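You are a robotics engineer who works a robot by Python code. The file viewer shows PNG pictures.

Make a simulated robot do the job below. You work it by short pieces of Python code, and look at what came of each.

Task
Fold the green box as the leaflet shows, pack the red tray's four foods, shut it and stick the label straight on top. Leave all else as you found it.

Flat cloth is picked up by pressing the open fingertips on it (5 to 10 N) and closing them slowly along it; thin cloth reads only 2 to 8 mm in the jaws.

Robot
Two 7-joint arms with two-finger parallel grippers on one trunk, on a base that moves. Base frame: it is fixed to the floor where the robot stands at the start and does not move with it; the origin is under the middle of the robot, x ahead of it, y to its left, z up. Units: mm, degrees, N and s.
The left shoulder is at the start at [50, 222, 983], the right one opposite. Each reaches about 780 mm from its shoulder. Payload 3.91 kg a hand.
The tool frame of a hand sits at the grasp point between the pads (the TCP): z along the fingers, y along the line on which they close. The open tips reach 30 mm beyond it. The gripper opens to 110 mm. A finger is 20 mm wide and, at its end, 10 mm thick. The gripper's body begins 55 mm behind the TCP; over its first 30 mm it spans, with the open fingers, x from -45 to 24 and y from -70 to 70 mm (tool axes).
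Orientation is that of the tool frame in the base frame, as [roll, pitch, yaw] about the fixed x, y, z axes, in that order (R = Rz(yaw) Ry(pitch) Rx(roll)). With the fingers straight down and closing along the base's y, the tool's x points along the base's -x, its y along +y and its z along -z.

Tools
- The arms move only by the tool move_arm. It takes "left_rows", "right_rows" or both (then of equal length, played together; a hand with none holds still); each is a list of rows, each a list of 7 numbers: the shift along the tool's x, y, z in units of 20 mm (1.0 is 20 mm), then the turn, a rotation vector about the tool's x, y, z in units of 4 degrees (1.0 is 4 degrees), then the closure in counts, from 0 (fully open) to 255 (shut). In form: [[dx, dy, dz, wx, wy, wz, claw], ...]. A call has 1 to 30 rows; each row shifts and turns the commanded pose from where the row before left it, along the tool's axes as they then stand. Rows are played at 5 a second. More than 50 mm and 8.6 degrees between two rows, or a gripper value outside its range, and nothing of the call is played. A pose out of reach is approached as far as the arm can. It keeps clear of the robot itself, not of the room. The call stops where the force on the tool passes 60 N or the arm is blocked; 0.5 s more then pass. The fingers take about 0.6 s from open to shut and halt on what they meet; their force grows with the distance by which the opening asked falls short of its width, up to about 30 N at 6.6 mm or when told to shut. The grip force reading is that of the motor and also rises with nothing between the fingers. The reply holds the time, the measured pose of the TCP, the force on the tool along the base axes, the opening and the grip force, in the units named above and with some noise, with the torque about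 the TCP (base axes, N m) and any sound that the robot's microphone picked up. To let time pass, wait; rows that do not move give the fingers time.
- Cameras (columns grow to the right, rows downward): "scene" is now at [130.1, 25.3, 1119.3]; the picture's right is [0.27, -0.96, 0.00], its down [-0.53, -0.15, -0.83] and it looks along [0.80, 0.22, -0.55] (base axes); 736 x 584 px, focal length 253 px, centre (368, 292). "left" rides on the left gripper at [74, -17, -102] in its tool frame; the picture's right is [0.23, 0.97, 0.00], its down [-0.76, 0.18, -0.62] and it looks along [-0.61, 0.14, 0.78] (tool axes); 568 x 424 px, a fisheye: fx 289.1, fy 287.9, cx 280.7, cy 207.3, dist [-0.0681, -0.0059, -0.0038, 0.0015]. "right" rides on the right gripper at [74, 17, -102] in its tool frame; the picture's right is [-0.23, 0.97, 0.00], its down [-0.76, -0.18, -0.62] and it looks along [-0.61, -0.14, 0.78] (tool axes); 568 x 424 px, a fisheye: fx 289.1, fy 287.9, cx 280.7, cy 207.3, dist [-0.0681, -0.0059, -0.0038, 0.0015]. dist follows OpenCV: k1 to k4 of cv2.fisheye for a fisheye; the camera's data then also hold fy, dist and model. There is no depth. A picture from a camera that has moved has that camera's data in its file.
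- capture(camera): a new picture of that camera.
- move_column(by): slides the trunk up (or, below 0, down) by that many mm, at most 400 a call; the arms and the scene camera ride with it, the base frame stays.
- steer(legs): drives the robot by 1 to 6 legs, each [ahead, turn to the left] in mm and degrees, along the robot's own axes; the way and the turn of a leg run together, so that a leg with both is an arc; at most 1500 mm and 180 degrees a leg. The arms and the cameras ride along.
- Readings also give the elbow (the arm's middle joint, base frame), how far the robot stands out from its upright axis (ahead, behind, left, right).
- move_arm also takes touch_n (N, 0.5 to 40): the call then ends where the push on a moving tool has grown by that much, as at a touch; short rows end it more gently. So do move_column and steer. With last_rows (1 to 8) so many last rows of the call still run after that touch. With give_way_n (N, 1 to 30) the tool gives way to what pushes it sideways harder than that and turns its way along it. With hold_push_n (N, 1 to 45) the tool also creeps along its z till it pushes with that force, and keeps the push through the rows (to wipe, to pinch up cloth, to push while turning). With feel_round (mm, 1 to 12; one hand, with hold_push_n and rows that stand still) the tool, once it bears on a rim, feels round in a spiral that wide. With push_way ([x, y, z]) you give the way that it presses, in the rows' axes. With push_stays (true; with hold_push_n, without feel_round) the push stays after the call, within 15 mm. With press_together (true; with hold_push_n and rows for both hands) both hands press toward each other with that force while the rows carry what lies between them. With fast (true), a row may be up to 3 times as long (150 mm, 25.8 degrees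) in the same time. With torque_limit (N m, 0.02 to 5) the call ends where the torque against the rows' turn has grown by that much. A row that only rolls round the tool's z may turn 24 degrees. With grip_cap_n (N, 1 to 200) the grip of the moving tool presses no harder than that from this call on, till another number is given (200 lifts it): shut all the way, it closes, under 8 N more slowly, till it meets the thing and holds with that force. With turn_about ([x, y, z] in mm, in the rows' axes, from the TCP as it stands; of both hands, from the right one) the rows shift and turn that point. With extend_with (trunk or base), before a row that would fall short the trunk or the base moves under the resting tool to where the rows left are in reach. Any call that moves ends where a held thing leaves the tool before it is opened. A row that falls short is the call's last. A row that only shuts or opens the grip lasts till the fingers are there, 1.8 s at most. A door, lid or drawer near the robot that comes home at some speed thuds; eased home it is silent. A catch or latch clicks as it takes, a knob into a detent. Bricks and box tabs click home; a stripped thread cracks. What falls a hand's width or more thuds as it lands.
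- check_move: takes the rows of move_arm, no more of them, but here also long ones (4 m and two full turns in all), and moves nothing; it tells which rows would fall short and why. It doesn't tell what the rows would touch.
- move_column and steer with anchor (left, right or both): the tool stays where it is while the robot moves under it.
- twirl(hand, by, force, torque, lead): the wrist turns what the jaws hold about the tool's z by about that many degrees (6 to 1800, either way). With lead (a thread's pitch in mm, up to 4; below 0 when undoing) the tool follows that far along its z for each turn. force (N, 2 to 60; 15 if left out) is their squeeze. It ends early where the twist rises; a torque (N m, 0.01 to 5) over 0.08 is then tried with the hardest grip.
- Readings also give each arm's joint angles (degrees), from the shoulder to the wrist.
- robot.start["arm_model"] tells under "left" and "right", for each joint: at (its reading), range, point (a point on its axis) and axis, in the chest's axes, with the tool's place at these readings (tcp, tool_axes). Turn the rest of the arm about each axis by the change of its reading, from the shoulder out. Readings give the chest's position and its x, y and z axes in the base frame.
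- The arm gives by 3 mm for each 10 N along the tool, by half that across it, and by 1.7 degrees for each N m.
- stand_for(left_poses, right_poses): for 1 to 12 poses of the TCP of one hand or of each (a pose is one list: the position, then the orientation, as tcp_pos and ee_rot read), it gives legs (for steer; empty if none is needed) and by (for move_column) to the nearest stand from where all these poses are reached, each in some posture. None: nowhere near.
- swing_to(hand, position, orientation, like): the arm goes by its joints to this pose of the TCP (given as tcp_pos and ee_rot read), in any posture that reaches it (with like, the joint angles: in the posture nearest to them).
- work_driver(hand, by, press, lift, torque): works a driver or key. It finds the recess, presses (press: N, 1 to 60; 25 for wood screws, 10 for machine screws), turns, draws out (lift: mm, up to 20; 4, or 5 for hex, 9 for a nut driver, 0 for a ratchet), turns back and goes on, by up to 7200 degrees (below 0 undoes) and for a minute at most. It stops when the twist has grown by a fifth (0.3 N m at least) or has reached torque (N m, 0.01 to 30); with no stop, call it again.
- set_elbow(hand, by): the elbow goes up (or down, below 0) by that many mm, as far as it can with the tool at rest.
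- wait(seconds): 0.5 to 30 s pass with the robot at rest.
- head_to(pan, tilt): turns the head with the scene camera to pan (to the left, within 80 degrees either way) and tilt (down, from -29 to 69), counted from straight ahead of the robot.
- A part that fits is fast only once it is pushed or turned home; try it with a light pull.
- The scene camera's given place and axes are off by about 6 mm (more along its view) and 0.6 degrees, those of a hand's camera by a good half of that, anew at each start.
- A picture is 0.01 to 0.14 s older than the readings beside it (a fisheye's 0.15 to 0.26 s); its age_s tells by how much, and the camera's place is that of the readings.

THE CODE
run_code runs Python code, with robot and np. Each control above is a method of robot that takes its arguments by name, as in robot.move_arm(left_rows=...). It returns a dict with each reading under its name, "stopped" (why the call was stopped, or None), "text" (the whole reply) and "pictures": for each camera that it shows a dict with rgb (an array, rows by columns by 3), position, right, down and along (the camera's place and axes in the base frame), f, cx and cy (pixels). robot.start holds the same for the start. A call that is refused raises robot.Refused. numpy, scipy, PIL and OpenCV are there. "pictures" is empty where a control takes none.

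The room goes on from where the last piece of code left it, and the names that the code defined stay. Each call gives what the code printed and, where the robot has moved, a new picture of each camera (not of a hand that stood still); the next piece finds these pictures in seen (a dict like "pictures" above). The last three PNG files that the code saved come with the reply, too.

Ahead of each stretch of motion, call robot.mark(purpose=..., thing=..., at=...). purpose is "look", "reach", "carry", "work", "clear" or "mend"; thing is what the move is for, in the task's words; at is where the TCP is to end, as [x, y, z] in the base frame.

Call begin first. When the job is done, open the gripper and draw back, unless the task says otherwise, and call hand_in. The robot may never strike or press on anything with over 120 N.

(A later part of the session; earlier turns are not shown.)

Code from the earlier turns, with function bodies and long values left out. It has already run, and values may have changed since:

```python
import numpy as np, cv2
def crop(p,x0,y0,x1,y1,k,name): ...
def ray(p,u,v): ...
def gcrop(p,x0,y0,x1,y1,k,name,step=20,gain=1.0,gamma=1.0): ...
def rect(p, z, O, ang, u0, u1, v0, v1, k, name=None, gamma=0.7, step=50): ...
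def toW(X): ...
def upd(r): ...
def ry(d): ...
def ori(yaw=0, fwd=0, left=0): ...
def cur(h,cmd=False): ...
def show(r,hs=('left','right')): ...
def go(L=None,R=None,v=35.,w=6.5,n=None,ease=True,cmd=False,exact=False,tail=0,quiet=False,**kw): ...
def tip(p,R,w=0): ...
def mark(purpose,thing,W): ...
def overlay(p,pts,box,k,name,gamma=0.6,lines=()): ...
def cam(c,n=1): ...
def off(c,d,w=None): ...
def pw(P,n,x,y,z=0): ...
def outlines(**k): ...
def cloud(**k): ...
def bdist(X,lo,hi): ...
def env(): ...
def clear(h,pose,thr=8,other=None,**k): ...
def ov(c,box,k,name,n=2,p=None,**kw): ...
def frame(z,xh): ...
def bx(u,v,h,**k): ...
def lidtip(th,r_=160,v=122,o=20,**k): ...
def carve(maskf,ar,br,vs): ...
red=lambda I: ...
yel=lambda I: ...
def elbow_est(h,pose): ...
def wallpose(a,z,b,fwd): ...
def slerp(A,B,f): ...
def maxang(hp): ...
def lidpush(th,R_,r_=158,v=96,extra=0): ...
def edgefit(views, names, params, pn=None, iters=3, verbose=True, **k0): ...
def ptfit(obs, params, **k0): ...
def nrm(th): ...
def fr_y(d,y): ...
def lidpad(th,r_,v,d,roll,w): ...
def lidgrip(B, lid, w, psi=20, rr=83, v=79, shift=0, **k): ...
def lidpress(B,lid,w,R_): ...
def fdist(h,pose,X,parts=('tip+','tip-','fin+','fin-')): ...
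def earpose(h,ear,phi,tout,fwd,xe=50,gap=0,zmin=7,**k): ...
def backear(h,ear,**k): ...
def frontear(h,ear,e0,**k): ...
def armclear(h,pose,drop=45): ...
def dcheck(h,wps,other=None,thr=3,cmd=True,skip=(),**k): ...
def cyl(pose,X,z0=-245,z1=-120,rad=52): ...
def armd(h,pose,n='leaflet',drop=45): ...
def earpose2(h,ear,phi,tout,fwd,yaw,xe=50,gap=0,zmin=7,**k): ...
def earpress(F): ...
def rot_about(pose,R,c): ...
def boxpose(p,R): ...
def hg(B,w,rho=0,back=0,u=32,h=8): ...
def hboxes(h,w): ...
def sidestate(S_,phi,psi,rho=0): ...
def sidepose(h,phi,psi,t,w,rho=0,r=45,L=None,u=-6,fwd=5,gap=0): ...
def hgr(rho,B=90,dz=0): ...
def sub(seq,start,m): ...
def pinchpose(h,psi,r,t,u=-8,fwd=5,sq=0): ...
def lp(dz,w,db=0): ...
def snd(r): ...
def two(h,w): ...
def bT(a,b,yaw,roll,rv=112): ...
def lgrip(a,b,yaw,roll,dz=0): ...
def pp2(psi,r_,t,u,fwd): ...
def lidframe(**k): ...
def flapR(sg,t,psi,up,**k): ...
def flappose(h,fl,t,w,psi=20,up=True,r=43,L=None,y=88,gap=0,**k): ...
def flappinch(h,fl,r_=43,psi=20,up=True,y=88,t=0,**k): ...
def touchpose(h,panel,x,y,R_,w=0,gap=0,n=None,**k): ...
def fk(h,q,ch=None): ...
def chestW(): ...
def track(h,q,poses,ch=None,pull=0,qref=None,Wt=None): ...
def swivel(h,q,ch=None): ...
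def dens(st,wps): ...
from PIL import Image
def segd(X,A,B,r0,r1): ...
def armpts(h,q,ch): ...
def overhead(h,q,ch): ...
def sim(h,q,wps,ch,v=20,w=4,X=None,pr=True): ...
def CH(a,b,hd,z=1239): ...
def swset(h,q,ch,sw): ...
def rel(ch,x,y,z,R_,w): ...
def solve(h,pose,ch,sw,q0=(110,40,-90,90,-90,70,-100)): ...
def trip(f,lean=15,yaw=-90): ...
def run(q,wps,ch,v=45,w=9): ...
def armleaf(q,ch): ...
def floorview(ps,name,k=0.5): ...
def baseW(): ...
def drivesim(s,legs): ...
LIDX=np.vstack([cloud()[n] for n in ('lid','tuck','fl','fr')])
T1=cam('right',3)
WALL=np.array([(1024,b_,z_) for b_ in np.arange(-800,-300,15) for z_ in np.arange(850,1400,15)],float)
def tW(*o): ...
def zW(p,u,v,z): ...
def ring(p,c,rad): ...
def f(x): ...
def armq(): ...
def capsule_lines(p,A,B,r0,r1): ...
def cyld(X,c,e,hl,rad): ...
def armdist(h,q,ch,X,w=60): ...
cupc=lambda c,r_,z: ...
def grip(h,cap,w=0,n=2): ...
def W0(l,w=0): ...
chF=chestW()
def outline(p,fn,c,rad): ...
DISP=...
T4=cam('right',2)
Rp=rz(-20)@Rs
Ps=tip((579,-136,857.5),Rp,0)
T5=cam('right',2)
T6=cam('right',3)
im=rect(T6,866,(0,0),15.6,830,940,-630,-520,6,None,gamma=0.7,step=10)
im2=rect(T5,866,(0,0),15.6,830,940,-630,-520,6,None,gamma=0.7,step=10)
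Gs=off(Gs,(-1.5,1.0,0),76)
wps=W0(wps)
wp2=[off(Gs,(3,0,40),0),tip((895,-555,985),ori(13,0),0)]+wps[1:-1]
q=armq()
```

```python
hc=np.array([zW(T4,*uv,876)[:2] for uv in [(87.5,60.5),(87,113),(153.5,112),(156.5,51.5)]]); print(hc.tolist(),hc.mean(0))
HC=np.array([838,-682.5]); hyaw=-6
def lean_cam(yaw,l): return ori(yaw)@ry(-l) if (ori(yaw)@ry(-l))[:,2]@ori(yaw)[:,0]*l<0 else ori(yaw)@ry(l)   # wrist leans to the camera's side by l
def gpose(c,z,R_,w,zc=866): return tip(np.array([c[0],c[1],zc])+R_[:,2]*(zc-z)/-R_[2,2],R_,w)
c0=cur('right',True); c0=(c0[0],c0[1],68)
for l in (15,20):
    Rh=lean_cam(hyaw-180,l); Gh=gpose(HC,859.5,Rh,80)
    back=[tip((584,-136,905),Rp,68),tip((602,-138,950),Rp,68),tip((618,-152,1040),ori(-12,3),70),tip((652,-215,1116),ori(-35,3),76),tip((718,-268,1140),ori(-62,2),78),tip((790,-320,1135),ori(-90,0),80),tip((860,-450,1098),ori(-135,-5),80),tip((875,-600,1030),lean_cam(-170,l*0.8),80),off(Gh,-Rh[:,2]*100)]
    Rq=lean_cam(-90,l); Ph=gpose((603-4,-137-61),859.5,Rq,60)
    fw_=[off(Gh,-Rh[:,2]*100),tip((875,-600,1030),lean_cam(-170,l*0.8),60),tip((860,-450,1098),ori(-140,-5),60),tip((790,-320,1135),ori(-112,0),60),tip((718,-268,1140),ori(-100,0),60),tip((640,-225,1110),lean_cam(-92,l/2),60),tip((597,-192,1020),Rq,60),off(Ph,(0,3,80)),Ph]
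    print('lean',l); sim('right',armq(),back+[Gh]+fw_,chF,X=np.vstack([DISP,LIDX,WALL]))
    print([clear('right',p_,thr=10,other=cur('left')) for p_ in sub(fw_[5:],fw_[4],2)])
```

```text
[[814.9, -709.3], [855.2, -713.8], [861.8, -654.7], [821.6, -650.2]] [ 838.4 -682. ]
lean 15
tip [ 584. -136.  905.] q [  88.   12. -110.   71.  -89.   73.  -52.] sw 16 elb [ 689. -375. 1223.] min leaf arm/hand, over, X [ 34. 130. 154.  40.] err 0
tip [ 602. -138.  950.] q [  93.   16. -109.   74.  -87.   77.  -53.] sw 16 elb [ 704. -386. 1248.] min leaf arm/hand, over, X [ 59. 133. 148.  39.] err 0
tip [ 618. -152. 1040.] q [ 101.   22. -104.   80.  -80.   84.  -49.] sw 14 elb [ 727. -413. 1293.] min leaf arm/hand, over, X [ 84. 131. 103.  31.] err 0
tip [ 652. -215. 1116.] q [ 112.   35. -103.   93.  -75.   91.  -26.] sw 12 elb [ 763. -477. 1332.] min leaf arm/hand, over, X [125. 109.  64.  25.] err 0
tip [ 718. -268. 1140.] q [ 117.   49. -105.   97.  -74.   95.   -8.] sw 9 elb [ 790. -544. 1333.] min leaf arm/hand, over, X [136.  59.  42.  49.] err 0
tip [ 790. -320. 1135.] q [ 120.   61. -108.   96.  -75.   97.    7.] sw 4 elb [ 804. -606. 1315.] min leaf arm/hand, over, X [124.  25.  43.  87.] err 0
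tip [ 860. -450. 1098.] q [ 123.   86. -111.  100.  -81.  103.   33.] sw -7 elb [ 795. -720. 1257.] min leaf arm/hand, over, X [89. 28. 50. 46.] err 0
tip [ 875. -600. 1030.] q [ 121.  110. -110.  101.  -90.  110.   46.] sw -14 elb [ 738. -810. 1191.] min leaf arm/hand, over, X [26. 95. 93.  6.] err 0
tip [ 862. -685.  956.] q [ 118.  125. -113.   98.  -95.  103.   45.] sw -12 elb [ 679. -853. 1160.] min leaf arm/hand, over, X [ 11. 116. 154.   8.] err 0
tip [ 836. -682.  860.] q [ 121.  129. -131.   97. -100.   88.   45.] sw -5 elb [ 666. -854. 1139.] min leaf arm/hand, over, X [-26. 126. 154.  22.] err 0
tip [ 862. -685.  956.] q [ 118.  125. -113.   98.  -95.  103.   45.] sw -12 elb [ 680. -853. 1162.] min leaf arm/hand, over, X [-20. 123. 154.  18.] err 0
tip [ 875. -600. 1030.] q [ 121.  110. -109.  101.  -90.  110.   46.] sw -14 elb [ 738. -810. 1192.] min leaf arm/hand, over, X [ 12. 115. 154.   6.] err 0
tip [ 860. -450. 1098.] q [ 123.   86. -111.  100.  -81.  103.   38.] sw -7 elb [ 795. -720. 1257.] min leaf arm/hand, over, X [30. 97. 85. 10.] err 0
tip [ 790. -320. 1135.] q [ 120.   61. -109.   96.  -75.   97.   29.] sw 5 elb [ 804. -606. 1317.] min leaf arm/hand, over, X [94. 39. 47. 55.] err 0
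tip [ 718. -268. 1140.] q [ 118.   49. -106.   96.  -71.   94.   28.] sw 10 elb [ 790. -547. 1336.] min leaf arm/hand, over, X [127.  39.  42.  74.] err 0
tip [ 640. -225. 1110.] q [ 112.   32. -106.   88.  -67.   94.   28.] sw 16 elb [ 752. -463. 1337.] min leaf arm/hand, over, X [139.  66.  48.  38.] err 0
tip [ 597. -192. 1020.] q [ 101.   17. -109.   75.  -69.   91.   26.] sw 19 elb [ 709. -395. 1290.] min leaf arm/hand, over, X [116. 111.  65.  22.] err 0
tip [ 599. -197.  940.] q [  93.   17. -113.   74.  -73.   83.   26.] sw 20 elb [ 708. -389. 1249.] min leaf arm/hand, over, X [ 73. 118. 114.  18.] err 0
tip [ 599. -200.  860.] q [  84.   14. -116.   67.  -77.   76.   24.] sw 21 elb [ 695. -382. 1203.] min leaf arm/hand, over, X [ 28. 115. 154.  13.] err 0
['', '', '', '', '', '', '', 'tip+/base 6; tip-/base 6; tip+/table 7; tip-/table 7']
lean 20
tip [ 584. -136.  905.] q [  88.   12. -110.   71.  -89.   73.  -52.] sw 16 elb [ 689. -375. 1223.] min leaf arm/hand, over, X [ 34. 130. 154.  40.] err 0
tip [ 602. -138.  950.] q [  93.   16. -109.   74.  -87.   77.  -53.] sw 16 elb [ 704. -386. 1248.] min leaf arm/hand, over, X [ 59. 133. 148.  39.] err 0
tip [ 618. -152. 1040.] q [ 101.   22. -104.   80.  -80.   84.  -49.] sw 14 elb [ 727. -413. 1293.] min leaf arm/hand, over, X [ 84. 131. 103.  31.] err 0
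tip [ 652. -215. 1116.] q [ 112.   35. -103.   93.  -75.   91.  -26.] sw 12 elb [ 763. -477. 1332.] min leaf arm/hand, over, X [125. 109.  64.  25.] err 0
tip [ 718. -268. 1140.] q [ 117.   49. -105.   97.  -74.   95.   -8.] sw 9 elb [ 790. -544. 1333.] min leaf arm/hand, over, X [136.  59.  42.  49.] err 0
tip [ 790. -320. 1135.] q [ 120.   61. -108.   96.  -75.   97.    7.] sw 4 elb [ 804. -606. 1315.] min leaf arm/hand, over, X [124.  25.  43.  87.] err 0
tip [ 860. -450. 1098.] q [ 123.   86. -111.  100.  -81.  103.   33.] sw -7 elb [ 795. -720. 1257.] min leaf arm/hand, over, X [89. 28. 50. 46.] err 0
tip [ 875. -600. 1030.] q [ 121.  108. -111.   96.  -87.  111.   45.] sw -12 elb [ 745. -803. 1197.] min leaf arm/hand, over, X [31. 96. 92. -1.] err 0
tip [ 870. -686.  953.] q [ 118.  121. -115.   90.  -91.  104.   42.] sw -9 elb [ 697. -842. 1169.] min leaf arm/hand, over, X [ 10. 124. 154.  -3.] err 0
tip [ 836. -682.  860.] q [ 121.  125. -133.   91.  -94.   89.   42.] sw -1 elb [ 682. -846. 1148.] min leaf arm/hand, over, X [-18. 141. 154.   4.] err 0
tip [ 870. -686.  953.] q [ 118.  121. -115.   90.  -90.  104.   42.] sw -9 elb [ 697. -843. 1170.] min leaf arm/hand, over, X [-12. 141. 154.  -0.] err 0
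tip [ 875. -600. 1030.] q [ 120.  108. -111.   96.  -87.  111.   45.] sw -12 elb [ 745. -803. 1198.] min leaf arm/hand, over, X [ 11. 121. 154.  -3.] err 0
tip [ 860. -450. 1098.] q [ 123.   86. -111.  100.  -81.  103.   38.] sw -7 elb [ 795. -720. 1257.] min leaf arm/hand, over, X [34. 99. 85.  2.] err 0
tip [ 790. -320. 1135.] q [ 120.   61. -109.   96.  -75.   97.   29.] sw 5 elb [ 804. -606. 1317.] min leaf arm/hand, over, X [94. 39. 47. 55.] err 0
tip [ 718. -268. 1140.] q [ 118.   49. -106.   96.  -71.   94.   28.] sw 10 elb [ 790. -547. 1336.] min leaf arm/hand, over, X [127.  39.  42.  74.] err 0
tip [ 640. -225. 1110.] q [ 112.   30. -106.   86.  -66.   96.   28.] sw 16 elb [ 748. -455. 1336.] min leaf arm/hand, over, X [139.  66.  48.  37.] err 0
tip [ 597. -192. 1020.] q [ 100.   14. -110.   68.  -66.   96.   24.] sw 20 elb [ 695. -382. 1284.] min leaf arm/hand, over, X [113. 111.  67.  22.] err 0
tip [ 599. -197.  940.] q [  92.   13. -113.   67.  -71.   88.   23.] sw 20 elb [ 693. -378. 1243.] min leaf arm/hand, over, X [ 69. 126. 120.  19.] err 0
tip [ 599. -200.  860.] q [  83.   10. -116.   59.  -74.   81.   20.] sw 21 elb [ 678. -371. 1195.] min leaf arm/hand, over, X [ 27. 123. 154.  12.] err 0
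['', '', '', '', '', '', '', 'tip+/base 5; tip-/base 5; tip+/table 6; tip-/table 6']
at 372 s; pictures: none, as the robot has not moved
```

```python
HC=np.array([838.4,-682]); hyaw=-6.3; l=14
Rh=lean_cam(hyaw,-l); Gh=gpose(HC,859.5,Rh,80)
back=[tip((584,-136,905),Rp,68),tip((602,-138,950),Rp,68),tip((618,-152,1040),ori(-5,3),70),tip((652,-215,1116),ori(-2,3),76),tip((718,-268,1140),ori(0,3),78),tip((790,-320,1135),ori(2,0),80),tip((860,-450,1098),ori(0,-5),80),tip((880,-620,1020),lean_cam(-5,-12),80)]
qs=sim('right',armq(),back,chF,X=np.vstack([DISP,LIDX,WALL]))
Rq=lean_cam(-90,-l); Ph=gpose((603-4,-137+61),859.5,Rq,60)
fw_=[off(Gh,-Rh[:,2]*100,60),tip((880,-600,1030),lean_cam(-8,-12),60),tip((860,-450,1098),ori(-20,-5),60),tip((790,-320,1135),ori(-35,0),60),tip((718,-268,1140),ori(-50,0),60),tip((635,-195,1112),lean_cam(-70,-4),60),tip((598,-95,1020),lean_cam(-88,-12),60),off(Ph,(0,-5,80)),Ph]
for sw in (0,10,20):
    q2=swset('right',qs[-1],chF,sw); print('sw',sw,np.round(q2),np.round(armpts('right',q2,chF)[3]-armpts('right',qs[-1],chF)[3]))
    sim('right',q2,[off(Gh,-Rh[:,2]*90),Gh]+(fw_ if sw==10 else []),chF,X=np.vstack([DISP,LIDX,WALL]))
print([clear('right',p_,thr=10,other=cur('left')) for p_ in sub(fw_[5:],fw_[4],2)])
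```

```text
tip [ 584. -136.  905.] q [  88.   12. -110.   71.  -89.   73.  -52.] sw 16 elb [ 689. -375. 1223.] min leaf arm/hand, over, X [ 34. 130. 154.  40.] err 0
tip [ 602. -138.  950.] q [  93.   16. -109.   74.  -87.   77.  -53.] sw 16 elb [ 704. -386. 1248.] min leaf arm/hand, over, X [ 59. 133. 148.  39.] err 0
tip [ 618. -152. 1040.] q [ 101.   22. -104.   80.  -81.   84.  -56.] sw 14 elb [ 727. -413. 1293.] min leaf arm/hand, over, X [ 84. 131. 103.  34.] err 0
tip [ 652. -215. 1116.] q [ 111.   36. -101.   93.  -76.   92.  -59.] sw 11 elb [ 764. -476. 1327.] min leaf arm/hand, over, X [124.  91.  66.  39.] err 0
tip [ 718. -268. 1140.] q [ 114.   49. -101.   98.  -76.   97.  -69.] sw 7 elb [ 792. -542. 1325.] min leaf arm/hand, over, X [131.  32.  42.  51.] err 0
tip [ 790. -320. 1135.] q [ 115.   62. -101.   96.  -77.   99.  -85.] sw 1 elb [ 807. -604. 1304.] min leaf arm/hand, over, X [118.  25.  43.  76.] err 0
tip [ 860. -450. 1098.] q [ 116.   86. -103.  100.  -81.  103. -102.] sw -7 elb [ 796. -719. 1254.] min leaf arm/hand, over, X [ 87.  69.  52. 106.] err 0
tip [ 880. -620. 1020.] q [ 113.  114. -104.   99.  -88.  105. -124.] sw -11 elb [ 723. -827. 1198.] min leaf arm/hand, over, X [35. 82. 93. 53.] err 0
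sw 0 [  92.  112.  -93.   99.  -81.   97. -125.] [ 1. -4. 39.]
tip [ 858. -684.  947.] q [  91.  121. -106.   99.  -82.   85. -134.] sw 10 elb [ 690. -859. 1234.] min leaf arm/hand, over, X [ 60.  59. 154.  56.] err 0
tip [ 837. -682.  860.] q [  93.  117. -124.   97.  -84.   68. -134.] sw 22 elb [ 703. -848. 1224.] min leaf arm/hand, over, X [ 29.  59. 154.  72.] err 0
sw 10 [  73.  113.  -81.   99.  -75.   89. -126.] [ 1. -1. 75.]
tip [ 858. -684.  947.] q [  72.  119.  -98.   99.  -74.   75. -136.] sw 22 elb [ 701. -848. 1278.] min leaf arm/hand, over, X [ 88.  59. 121.  56.] err 0
tip [ 837. -682.  860.] q [  73.  112. -115.   97.  -75.   58. -136.] sw 35 elb [ 724. -829. 1263.] min leaf arm/hand, over, X [ 54.  59. 124.  73.] err 0
tip [ 861. -684.  957.] q [  72.  119.  -96.   99.  -74.   77. -136.] sw 21 elb [ 699. -850. 1279.] min leaf arm/hand, over, X [ 60.  59. 121.  66.] err 0
tip [ 880. -600. 1030.] q [  73.  111.  -79.   99.  -75.   91. -121.] sw 7 elb [ 733. -820. 1271.] min leaf arm/hand, over, X [ 97.  59. 121.  53.] err 0
tip [ 860. -450. 1098.] q [ 78.  86. -63. 100. -83. 106. -82.] sw -11 elb [ 797. -717. 1243.] min leaf arm/hand, over, X [78. 89. 85. 58.] err 0
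tip [ 790. -320. 1135.] q [ 86.  60. -63.  96. -89. 114. -46.] sw -18 elb [ 812. -584. 1239.] min leaf arm/hand, over, X [ 74.  41.  47. 105.] err 0
tip [ 718. -268. 1140.] q [ 88.  47. -64.  96. -89. 114. -18.] sw -18 elb [ 797. -519. 1242.] min leaf arm/hand, over, X [76. 26. 42. 85.] err 0
tip [ 635. -195. 1112.] q [ 86.  33. -67.  92. -94. 107.  11.] sw -17 elb [ 763. -451. 1231.] min leaf arm/hand, over, X [60. 69. 47. 41.] err 0
tip [ 598.  -95. 1020.] q [  78.   19.  -73.   77. -109.   89.   25.] sw -17 elb [ 715. -402. 1190.] min leaf arm/hand, over, X [ 15. 140.  84.  25.] err 0
tip [599. -79. 940.] q [  71.   17.  -76.   71. -115.   79.   25.] sw -17 elb [ 702. -402. 1153.] min leaf arm/hand, over, X [-12. 183. 154.  20.] err 0
tip [599. -74. 860.] q [  65.   13.  -79.   61. -119.   69.   22.] sw -17 elb [ 681. -401. 1120.] min leaf arm/hand, over, X [-11. 181. 154.  13.] err 0
sw 20 [  55.  115.  -71.   99.  -68.   82. -129.] [  2.   8. 111.]
tip [ 858. -684.  947.] q [  55.  118.  -90.   99.  -66.   67. -139.] sw 33 elb [ 711. -831. 1313.] min leaf arm/hand, over, X [107.  59.  83.  56.] err 0
tip [ 837. -682.  860.] q [  54.  110. -104.   97.  -67.   51. -139.] sw 44 elb [ 739. -810. 1287.] min leaf arm/hand, over, X [68. 59. 88. 73.] err 0
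['', '', '', '', '', '', '', 'tip+/base 6; tip-/base 6; tip+/table 8; tip-/table 8']
at 372 s; pictures: none, as the robot has not moved
```

```python
mark('clear','samosa',back[1][0])
r=go(R=[c0]*2,exact=True,cmd=True,quiet=True)
mark('reach','halwa',Gh[0])
r=go(R=back,v=34,w=4,cmd=True)
T7=cam('right',2)
hal=[[(*c,876) for c in list(hc)+[hc[0]]]]; dc=np.array([(874,-697.6),(895.3,-651.9),(970.2,-689.3),(949.3,-735.8)]); dat=[[(*c,877) for c in list(dc)+[dc[0]]]]
overlay(T7,[],(100,0,480,260),3,'a.png',lines=hal+dat);
ov('scene',(340,160,520,330),6,'b.png');
q=armq()
for sw in (-3,0,3):
    q2=swset('right',q,chF,sw); print(sw,np.round(armpts('right',q2,chF)[3]-armpts('right',q,chF)[3])); sim('right',q2,[off(Gh,-Rh[:,2]*90),Gh],chF)
```

```text
R tcp [ 885.2 -621.1 1053.4] tip [ 879.1 -620.6 1024. ] z [-0.2, 0.02, -0.98] F [-0.2 -0.2  0.1] w 79.7 g 0.0 elb [ 724. -829. 1217.] q [ 103.  113.  -98.  100.  -85.  102. -124.]
  > right joints allow a turn about the tool's z of: [290.0, -40.0]
-3 [ 0. -1. 12.]
tip [ 858. -684.  947.] q [  95.  122. -107.   99.  -85.   87. -134.] sw 7 elb [ 687. -861. 1223.] min leaf arm/hand, over, X [ 52.  59. 154.] err 0
tip [ 837. -682.  860.] q [  98.  119. -126.   97.  -87.   71. -133.] sw 18 elb [ 697. -852. 1212.] min leaf arm/hand, over, X [ 20.  59. 154.] err 0
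0 [ 0. -1. 23.]
tip [ 858. -684.  947.] q [  90.  121. -105.   99.  -82.   84. -134.] sw 11 elb [ 690. -859. 1238.] min leaf arm/hand, over, X [ 62.  59. 154.] err 0
tip [ 837. -682.  860.] q [  92.  117. -124.   97.  -84.   67. -134.] sw 23 elb [ 705. -847. 1227.] min leaf arm/hand, over, X [ 31.  59. 154.] err 0
3 [ 0. -1. 35.]
tip [ 858. -684.  947.] q [  84.  120. -103.   99.  -79.   81. -135.] sw 15 elb [ 694. -856. 1252.] min leaf arm/hand, over, X [ 71.  59. 146.] err 0
tip [ 837. -682.  860.] q [  85.  115. -121.   97.  -81.   64. -134.] sw 27 elb [ 712. -842. 1241.] min leaf arm/hand, over, X [ 40.  59. 148.] err 0
at 378 s; pictures: scene, right, a.png, b.png
```

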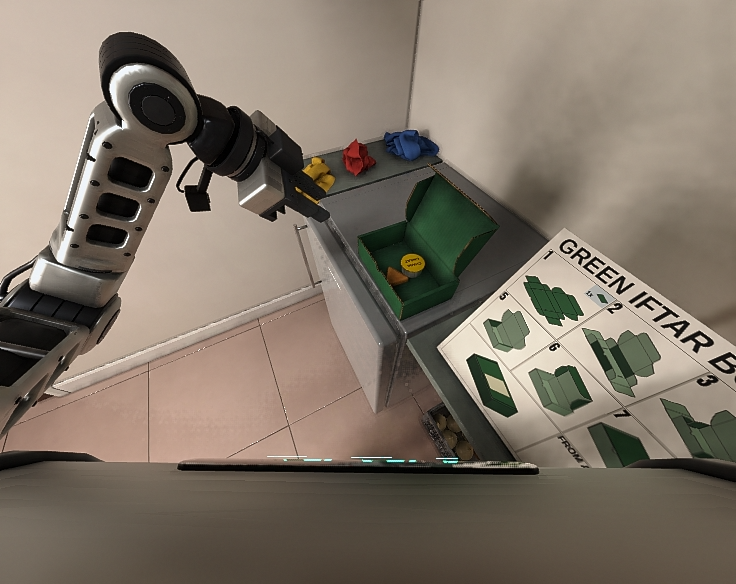

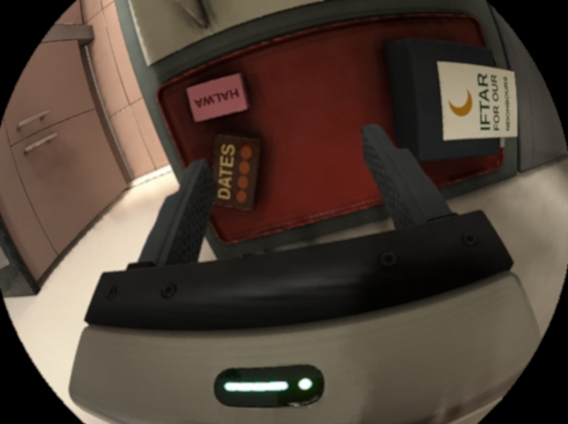

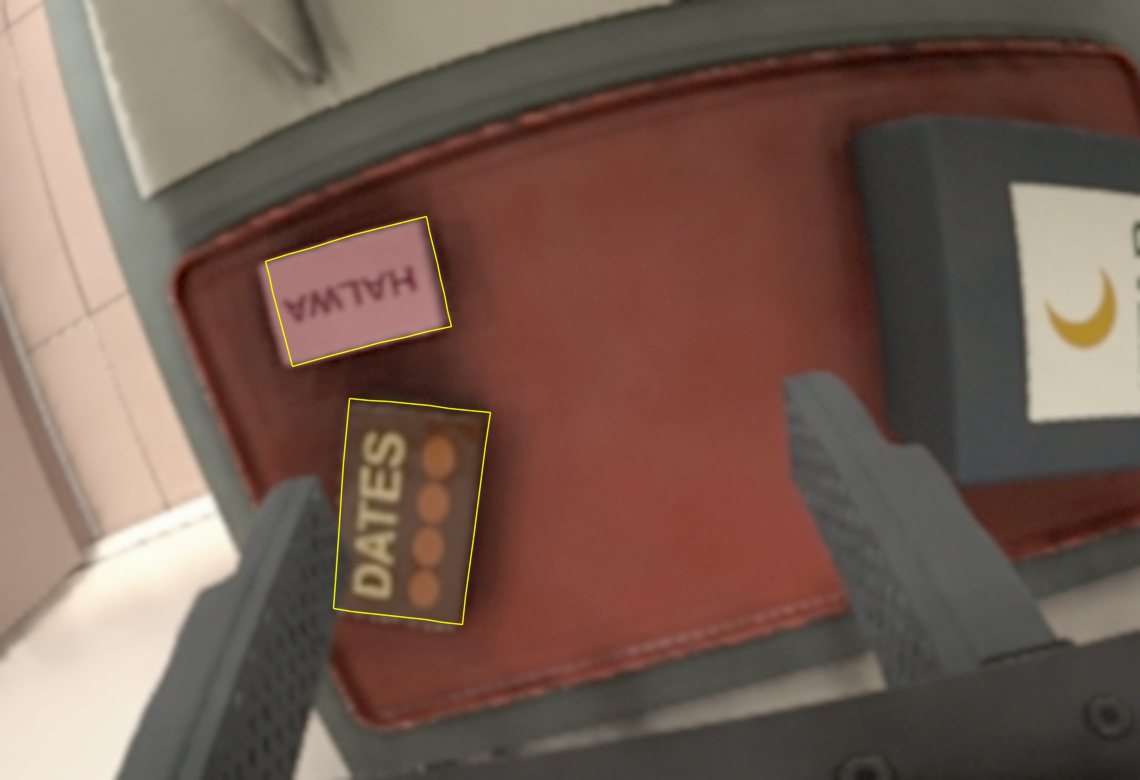

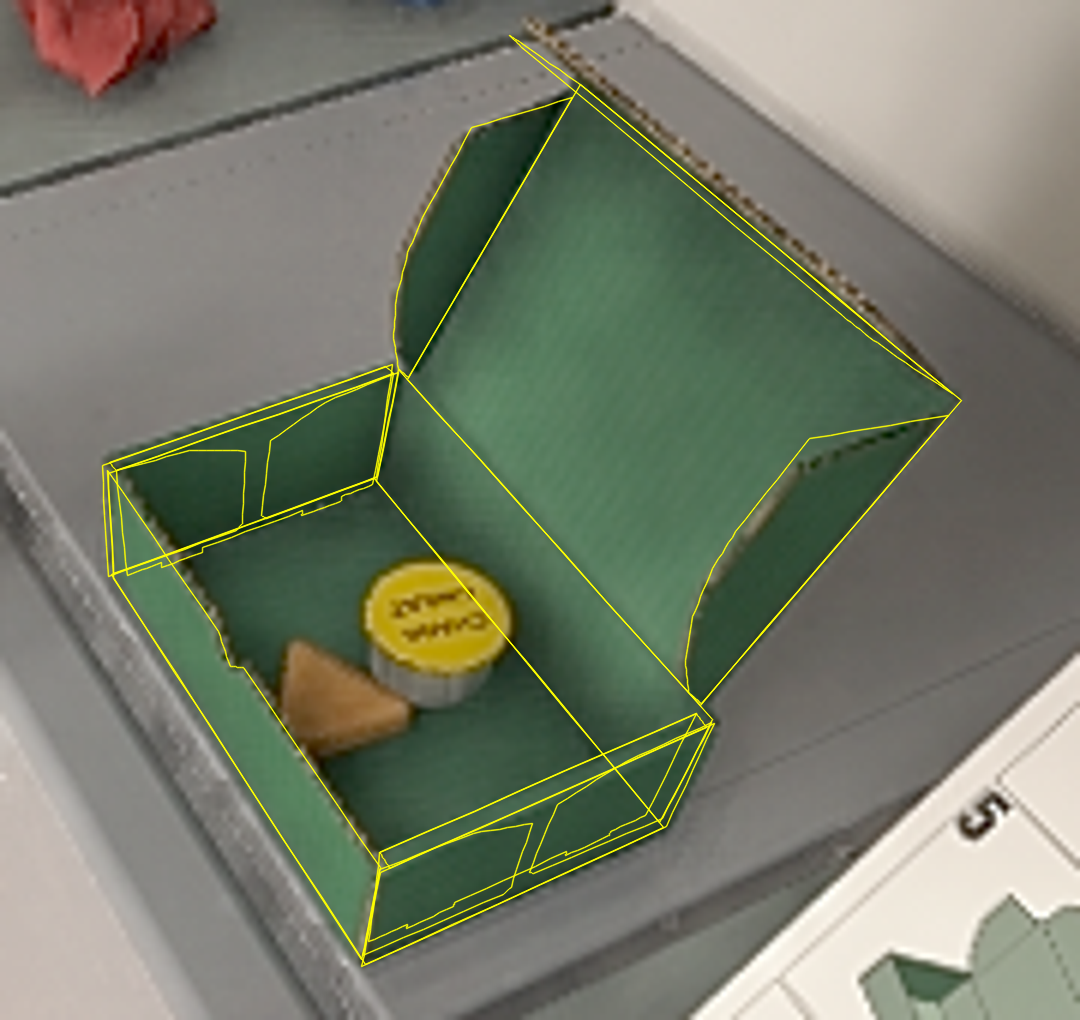

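```python
ft=zW(T7,206.5,26.5,853); print(ft,zW(T1,121,59,853))
def onb(p,u,v,b_):
    o,d=ray(p,u,v); o,d=toW(o),toW(d); return o+d*(b_-o[1])/d[1]
tp=onb(T1,113,0,ft[1]); print(tp,onb(T7,198,0,ft[1]))
e=(tp-ft)/(tp-ft)[2]; PROP=np.array([ft+e*t for t in np.linspace(0,230,24)]); print(PROP[[0,10,20,23]])
Gh=off(Gh,(0.5,-1.2,0))
sim('right',swset('right',armq(),chF,1),[off(Gh,-Rh[:,2]*90),Gh],chF,X=PROP);
```

```text
[ 751.7 -673.7  853. ] [ 749.5 -675.4  853. ]
[ 635.7 -673.7  852.5] [ 710.1 -673.7  848.7]
[[  751.7  -673.7   853. ]
 [23627.   -673.7   953. ]
 [46502.2  -673.7  1053. ]
 [53364.8  -673.7  1083. ]]
tip [ 859. -685.  947.] q [  88.  121. -104.   99.  -81.   83. -135.] sw 12 elb [ 691. -858. 1242.] min leaf arm/hand, over, X [ 65.  59. 153. 144.] err 0
tip [ 837. -683.  860.] q [  90.  116. -123.   97.  -83.   66. -134.] sw 24 elb [ 707. -846. 1232.] min leaf arm/hand, over, X [ 34.  60. 154.  87.] err 0
at 378 s; pictures: none, as the robot has not moved
```

```python
gcrop(T7,120,0,260,70,8,'a.png',gamma=0.8,step=10); gcrop(T1,30,0,170,100,8,'b.png',gamma=0.8,step=10)
print(toW(T7['position']))
for uv in [(176,0),(190,14),(200,0),(203,14)]: print(uv,onb(T7,*uv,-674))
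for uv in [(113,0),(118,30),(105,58),(60,47)]: print(uv,onb(T1,*uv,-674))
```

```text
[ 839.8 -601.4 1168.8]
(176, 0) [ 731.8 -674.   930.2]
(190, 14) [ 743.2 -674.   900.7]
(200, 0) [ 706.7 -674.   837.2]
(203, 14) [ 731.8 -674.   847.1]
(113, 0) [ 635.5 -674.   852. ]
(118, 30) [ 696.8 -674.   848.2]
(105, 58) [ 742.4 -674.   898.5]
(60, 47) [ 711.  -674.   992.7]
at 378 s; pictures: a.png, b.png
```

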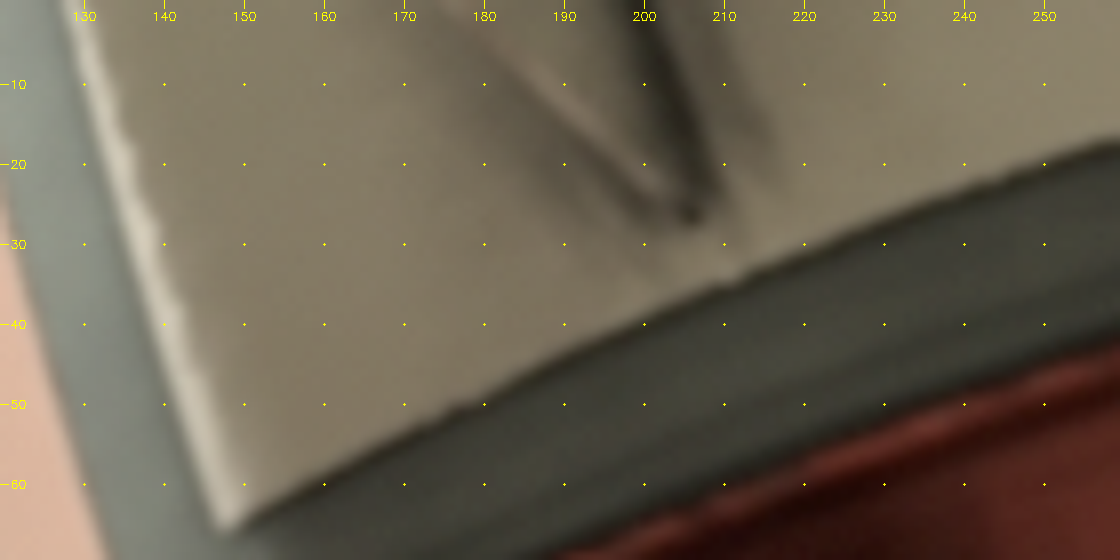

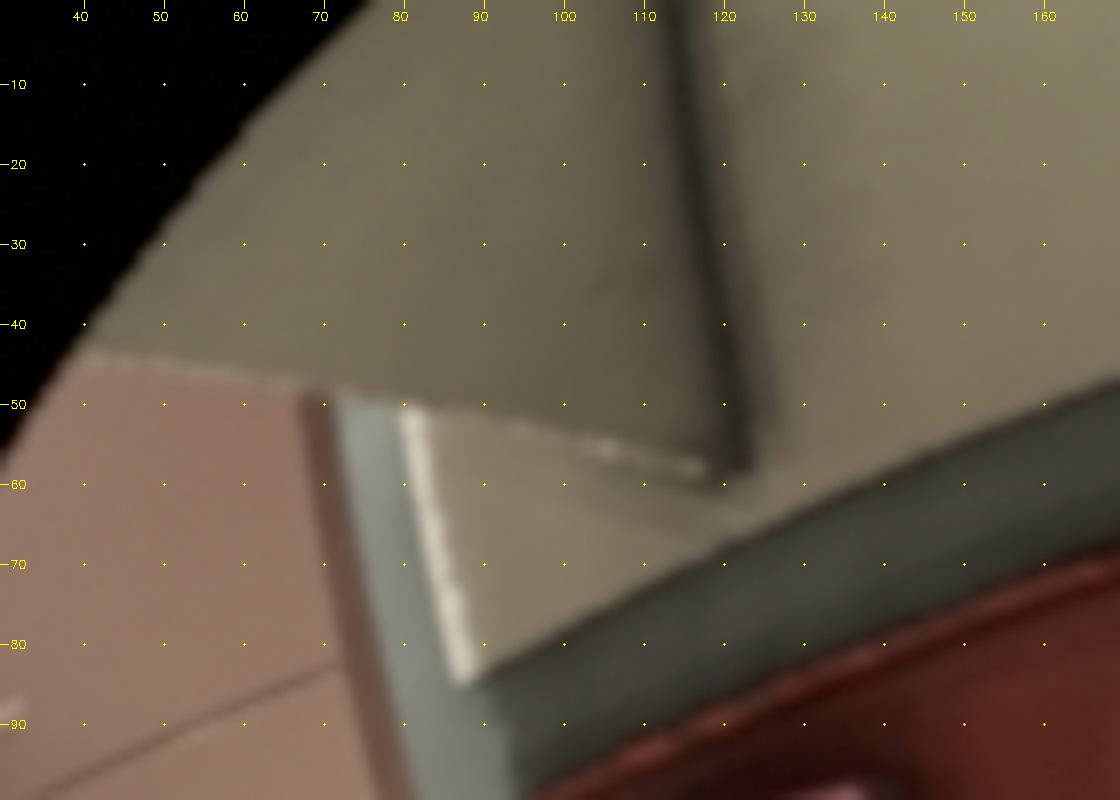

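```python
r=upd(robot.set_elbow(hand='right',by=26)); show(r,('right',))
sim('right',armq(),[off(Gh,-Rh[:,2]*90),Gh],chF)
r=go(R=[off(Gh,-Rh[:,2]*90),off(Gh,-Rh[:,2]*20),Gh],v=22,w=3,cmd=True)
crop(cam('right',2),100,0,480,300,3,'a.png')
r=grip('right',9)
```

```text
R tcp [ 886.  -620.8 1052.8] tip [ 879.9 -620.4 1023.4] z [-0.2, 0.01, -0.98] F [-0.  -0.8  0.4] w 79.7 g 0.1 elb [ 727. -831. 1240.] q [  92.  113.  -91.  100.  -81.   97. -124.]
tip [ 859. -685.  947.] q [  90.  121. -105.   99.  -82.   85. -134.] sw 10 elb [ 690. -859. 1236.] min leaf arm/hand, over, X [ 61.  59. 154.] err 0
tip [ 837. -683.  860.] q [  93.  117. -124.   97.  -84.   68. -134.] sw 22 elb [ 704. -848. 1225.] min leaf arm/hand, over, X [ 29.  60. 154.] err 0
R tcp [ 844.  -684.6  893.9] tip [ 836.9 -683.9  864.8] z [-0.24, 0.02, -0.97] F [-0.8 -0.5 -0.4] w 79.7 g 0.0 elb [ 700. -850. 1227.] q [  92.  118. -123.   98.  -84.   68. -134.]
  > right joints allow a turn about the tool's z of: [310.0, -30.0]
R tcp [ 844.1 -684.5  894. ] tip [ 837.  -683.8  864.9] z [-0.24, 0.03, -0.97] F [0.3 0.2 0.8] w 59.5 g 8.6 elb [ 700. -850. 1227.] q [  92.  118. -123.   98.  -84.   68. -134.]
  > right joints allow a turn about the tool's z of: [310.0, -30.0]
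at 383 s; pictures: scene, right, a.png
```

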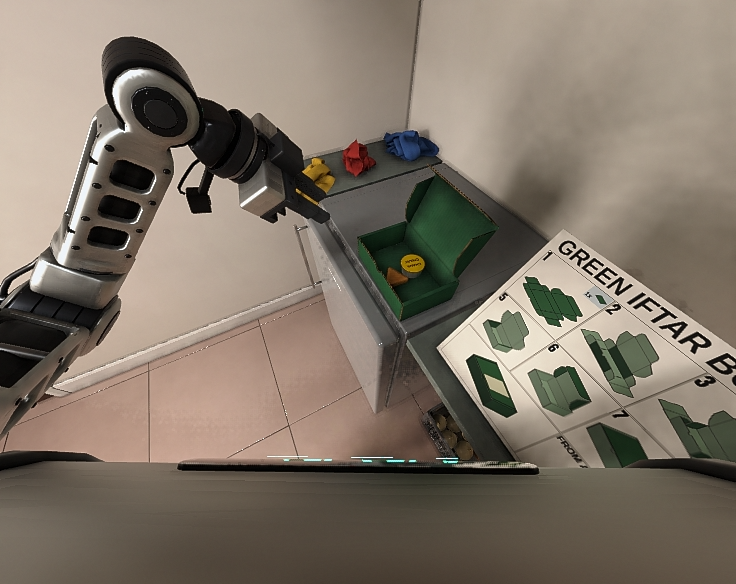

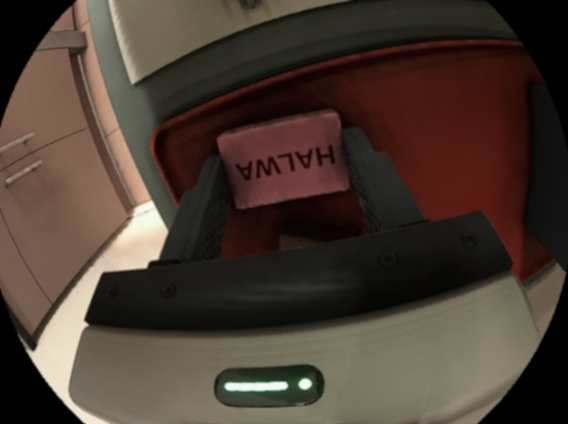

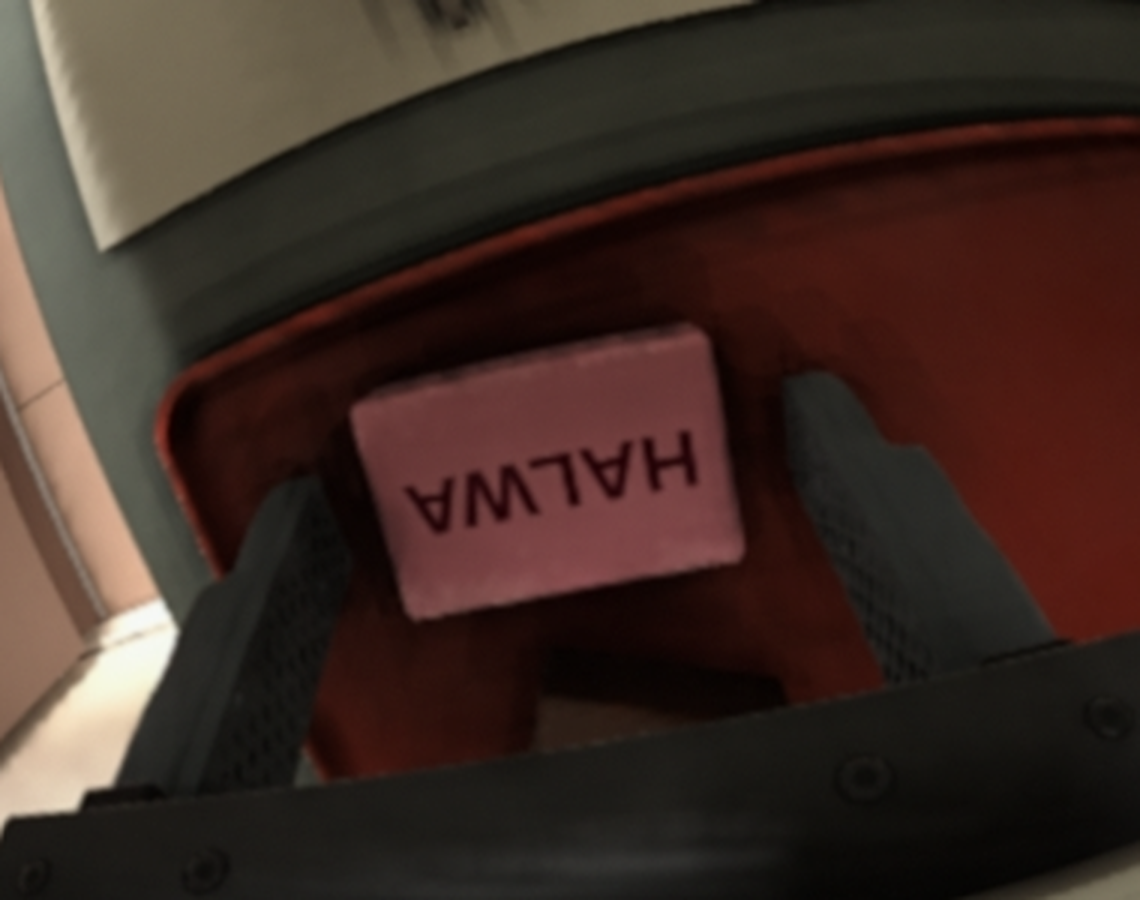

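```python
c=cur('right'); Ph=gpose((603-3,-137+61),864.3,Rq,0)
fw_=W0([off(c,-Rh[:,2]*100),tip((880,-600,1030),lean_cam(-8,-12)),tip((860,-450,1098),ori(-20,-5)),tip((790,-320,1135),ori(-35,0)),tip((718,-268,1140),ori(-50,0)),tip((635,-195,1112),lean_cam(-70,-4)),tip((600,-98,1020),lean_cam(-88,-12))])
qs=sim('right',armq(),fw_,chF,X=np.vstack([DISP,LIDX,WALL]))
mark('carry','halwa',Ph[0])
r=go(R=fw_,v=33,w=5)
q=armq()
for sw in (8,12,16):
    q2=swset('right',q,chF,sw); print(sw,np.round(armpts('right',q2,chF)[3]-armpts('right',q,chF)[3])); sim('right',q2,[Ph],chF,X=LIDX)
```

```text
tip [ 861. -686.  962.] q [  90.  121. -102.   99.  -82.   87. -134.] sw 8 elb [ 688. -861. 1238.] min leaf arm/hand, over, X [ 35.  58. 154.  66.] err 0
tip [ 880. -600. 1030.] q [  91.  110.  -90.   99.  -80.   97. -119.] sw -1 elb [ 733. -821. 1240.] min leaf arm/hand, over, X [ 70.  59. 154.  53.] err 0
tip [ 860. -450. 1098.] q [ 95.  86. -81. 100. -82. 105. -82.] sw -9 elb [ 796. -718. 1248.] min leaf arm/hand, over, X [70. 89. 85. 59.] err 0
tip [ 790. -320. 1135.] q [ 99.  62. -81.  96. -84. 107. -46.] sw -9 elb [ 812. -595. 1270.] min leaf arm/hand, over, X [ 84.  58.  47. 105.] err 0
tip [ 718. -268. 1140.] q [100.  50. -81.  96. -82. 105. -19.] sw -7 elb [ 799. -533. 1280.] min leaf arm/hand, over, X [98. 47. 42. 80.] err 0
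tip [ 635. -195. 1112.] q [ 97.  35. -83.  92. -84.  97.  11.] sw -4 elb [ 768. -462. 1276.] min leaf arm/hand, over, X [104.  72.  47.  51.] err 0
tip [ 600.  -98. 1020.] q [ 88.  21. -88.  78. -98.  80.  28.] sw -2 elb [ 725. -405. 1232.] min leaf arm/hand, over, X [ 64. 140.  84.  28.] err 0
R tcp [ 599.6 -103.6 1046.5] tip [ 599.4  -97.4 1017.1] z [-0.01, 0.21, -0.98] F [-0.3  0.1 -0.5] w 59.6 g 8.7 elb [ 726. -405. 1229.] q [ 87.  21. -88.  77. -98.  80.  28.]
  > right joints allow a turn about the tool's z of: [140.0, -200.0]
8 [-1.  1. 30.]
tip [600. -76. 864.] q [  78.   13. -104.   62.  -99.   57.   27.] sw 9 elb [ 691. -384. 1177.] min leaf arm/hand, over, X [  5. 180. 147.  12.] err 0
12 [-3.  2. 42.]
tip [600. -76. 864.] q [  80.   13. -108.   62.  -96.   55.   27.] sw 13 elb [ 689. -381. 1186.] min leaf arm/hand, over, X [ 14. 180. 135.  12.] err 0
16 [-6.  2. 53.]
tip [600. -76. 864.] q [  82.   12. -112.   62.  -93.   53.   27.] sw 17 elb [ 687. -378. 1195.] min leaf arm/hand, over, X [ 23. 180. 124.  12.] err 0
at 389 s; pictures: scene, right
```

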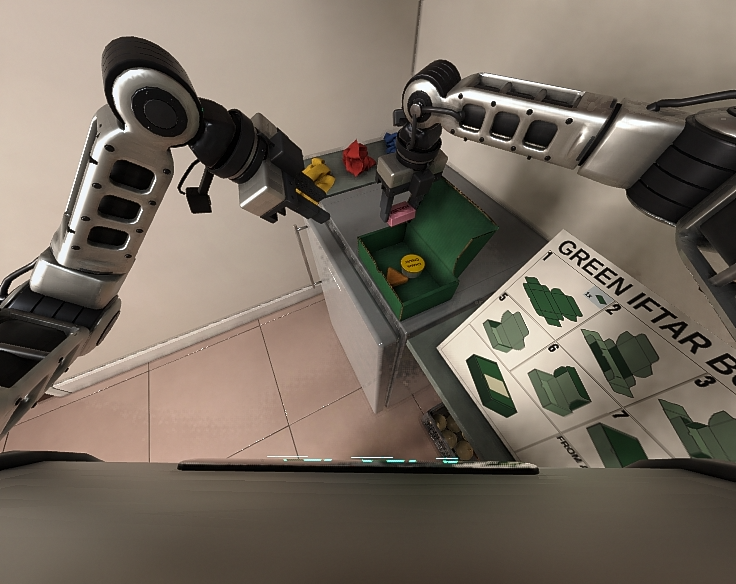

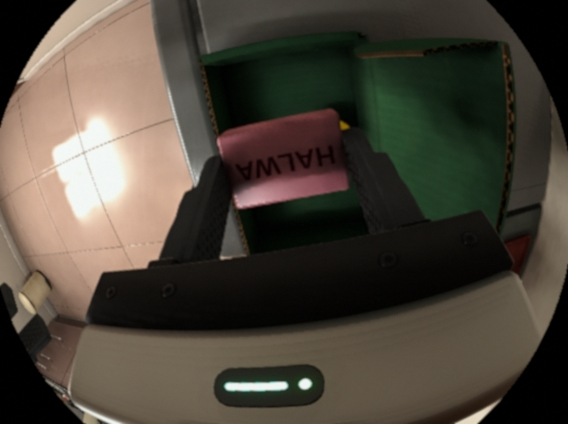

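```python
r=upd(robot.set_elbow(hand='right',by=55))
r=go(R=W0([off(Ph,(0,-4,75)),off(Ph,(0,0,6))]),v=20)
r=go(R=W0([off(Ph,(0,0,-5))]),v=3,touch_n=2.0,ease=False)
ov('left',(100,0,400,240),3.5,'b.png');
```

```text
R tcp [600.2 -82.5 899.5] tip [600.3 -75.3 870.4] z [0.0, 0.24, -0.97] F [ 1.1 -0.  -0.3] w 59.6 g 8.5 elb [ 687. -377. 1202.] q [  83.   12. -113.   62.  -91.   53.   27.]
  > right joints allow a turn about the tool's z of: [140.0, -200.0]
STOPPED: stopped in row 4 (right hand): the force on the tool changed by as much as was asked; the commanded pose now lies on the row's line, as far along as the tool got
R tcp [601.2 -83.2 891.5] tip [601.2 -76.  862.4] z [-0.0, 0.24, -0.97] F [ 1.  -0.3  0.1] w 59.6 g 8.3 elb [ 685. -373. 1200.] q [  84.   12. -115.   62.  -90.   51.   27.]
  > right joints allow a turn about the tool's z of: [140.0, -200.0]
  > stopped in row 4 (right hand): the force on the tool changed by as much as was asked; the commanded pose now lies on the row's line, as far along as the tool got
at 394 s; pictures: scene, right, b.png
```

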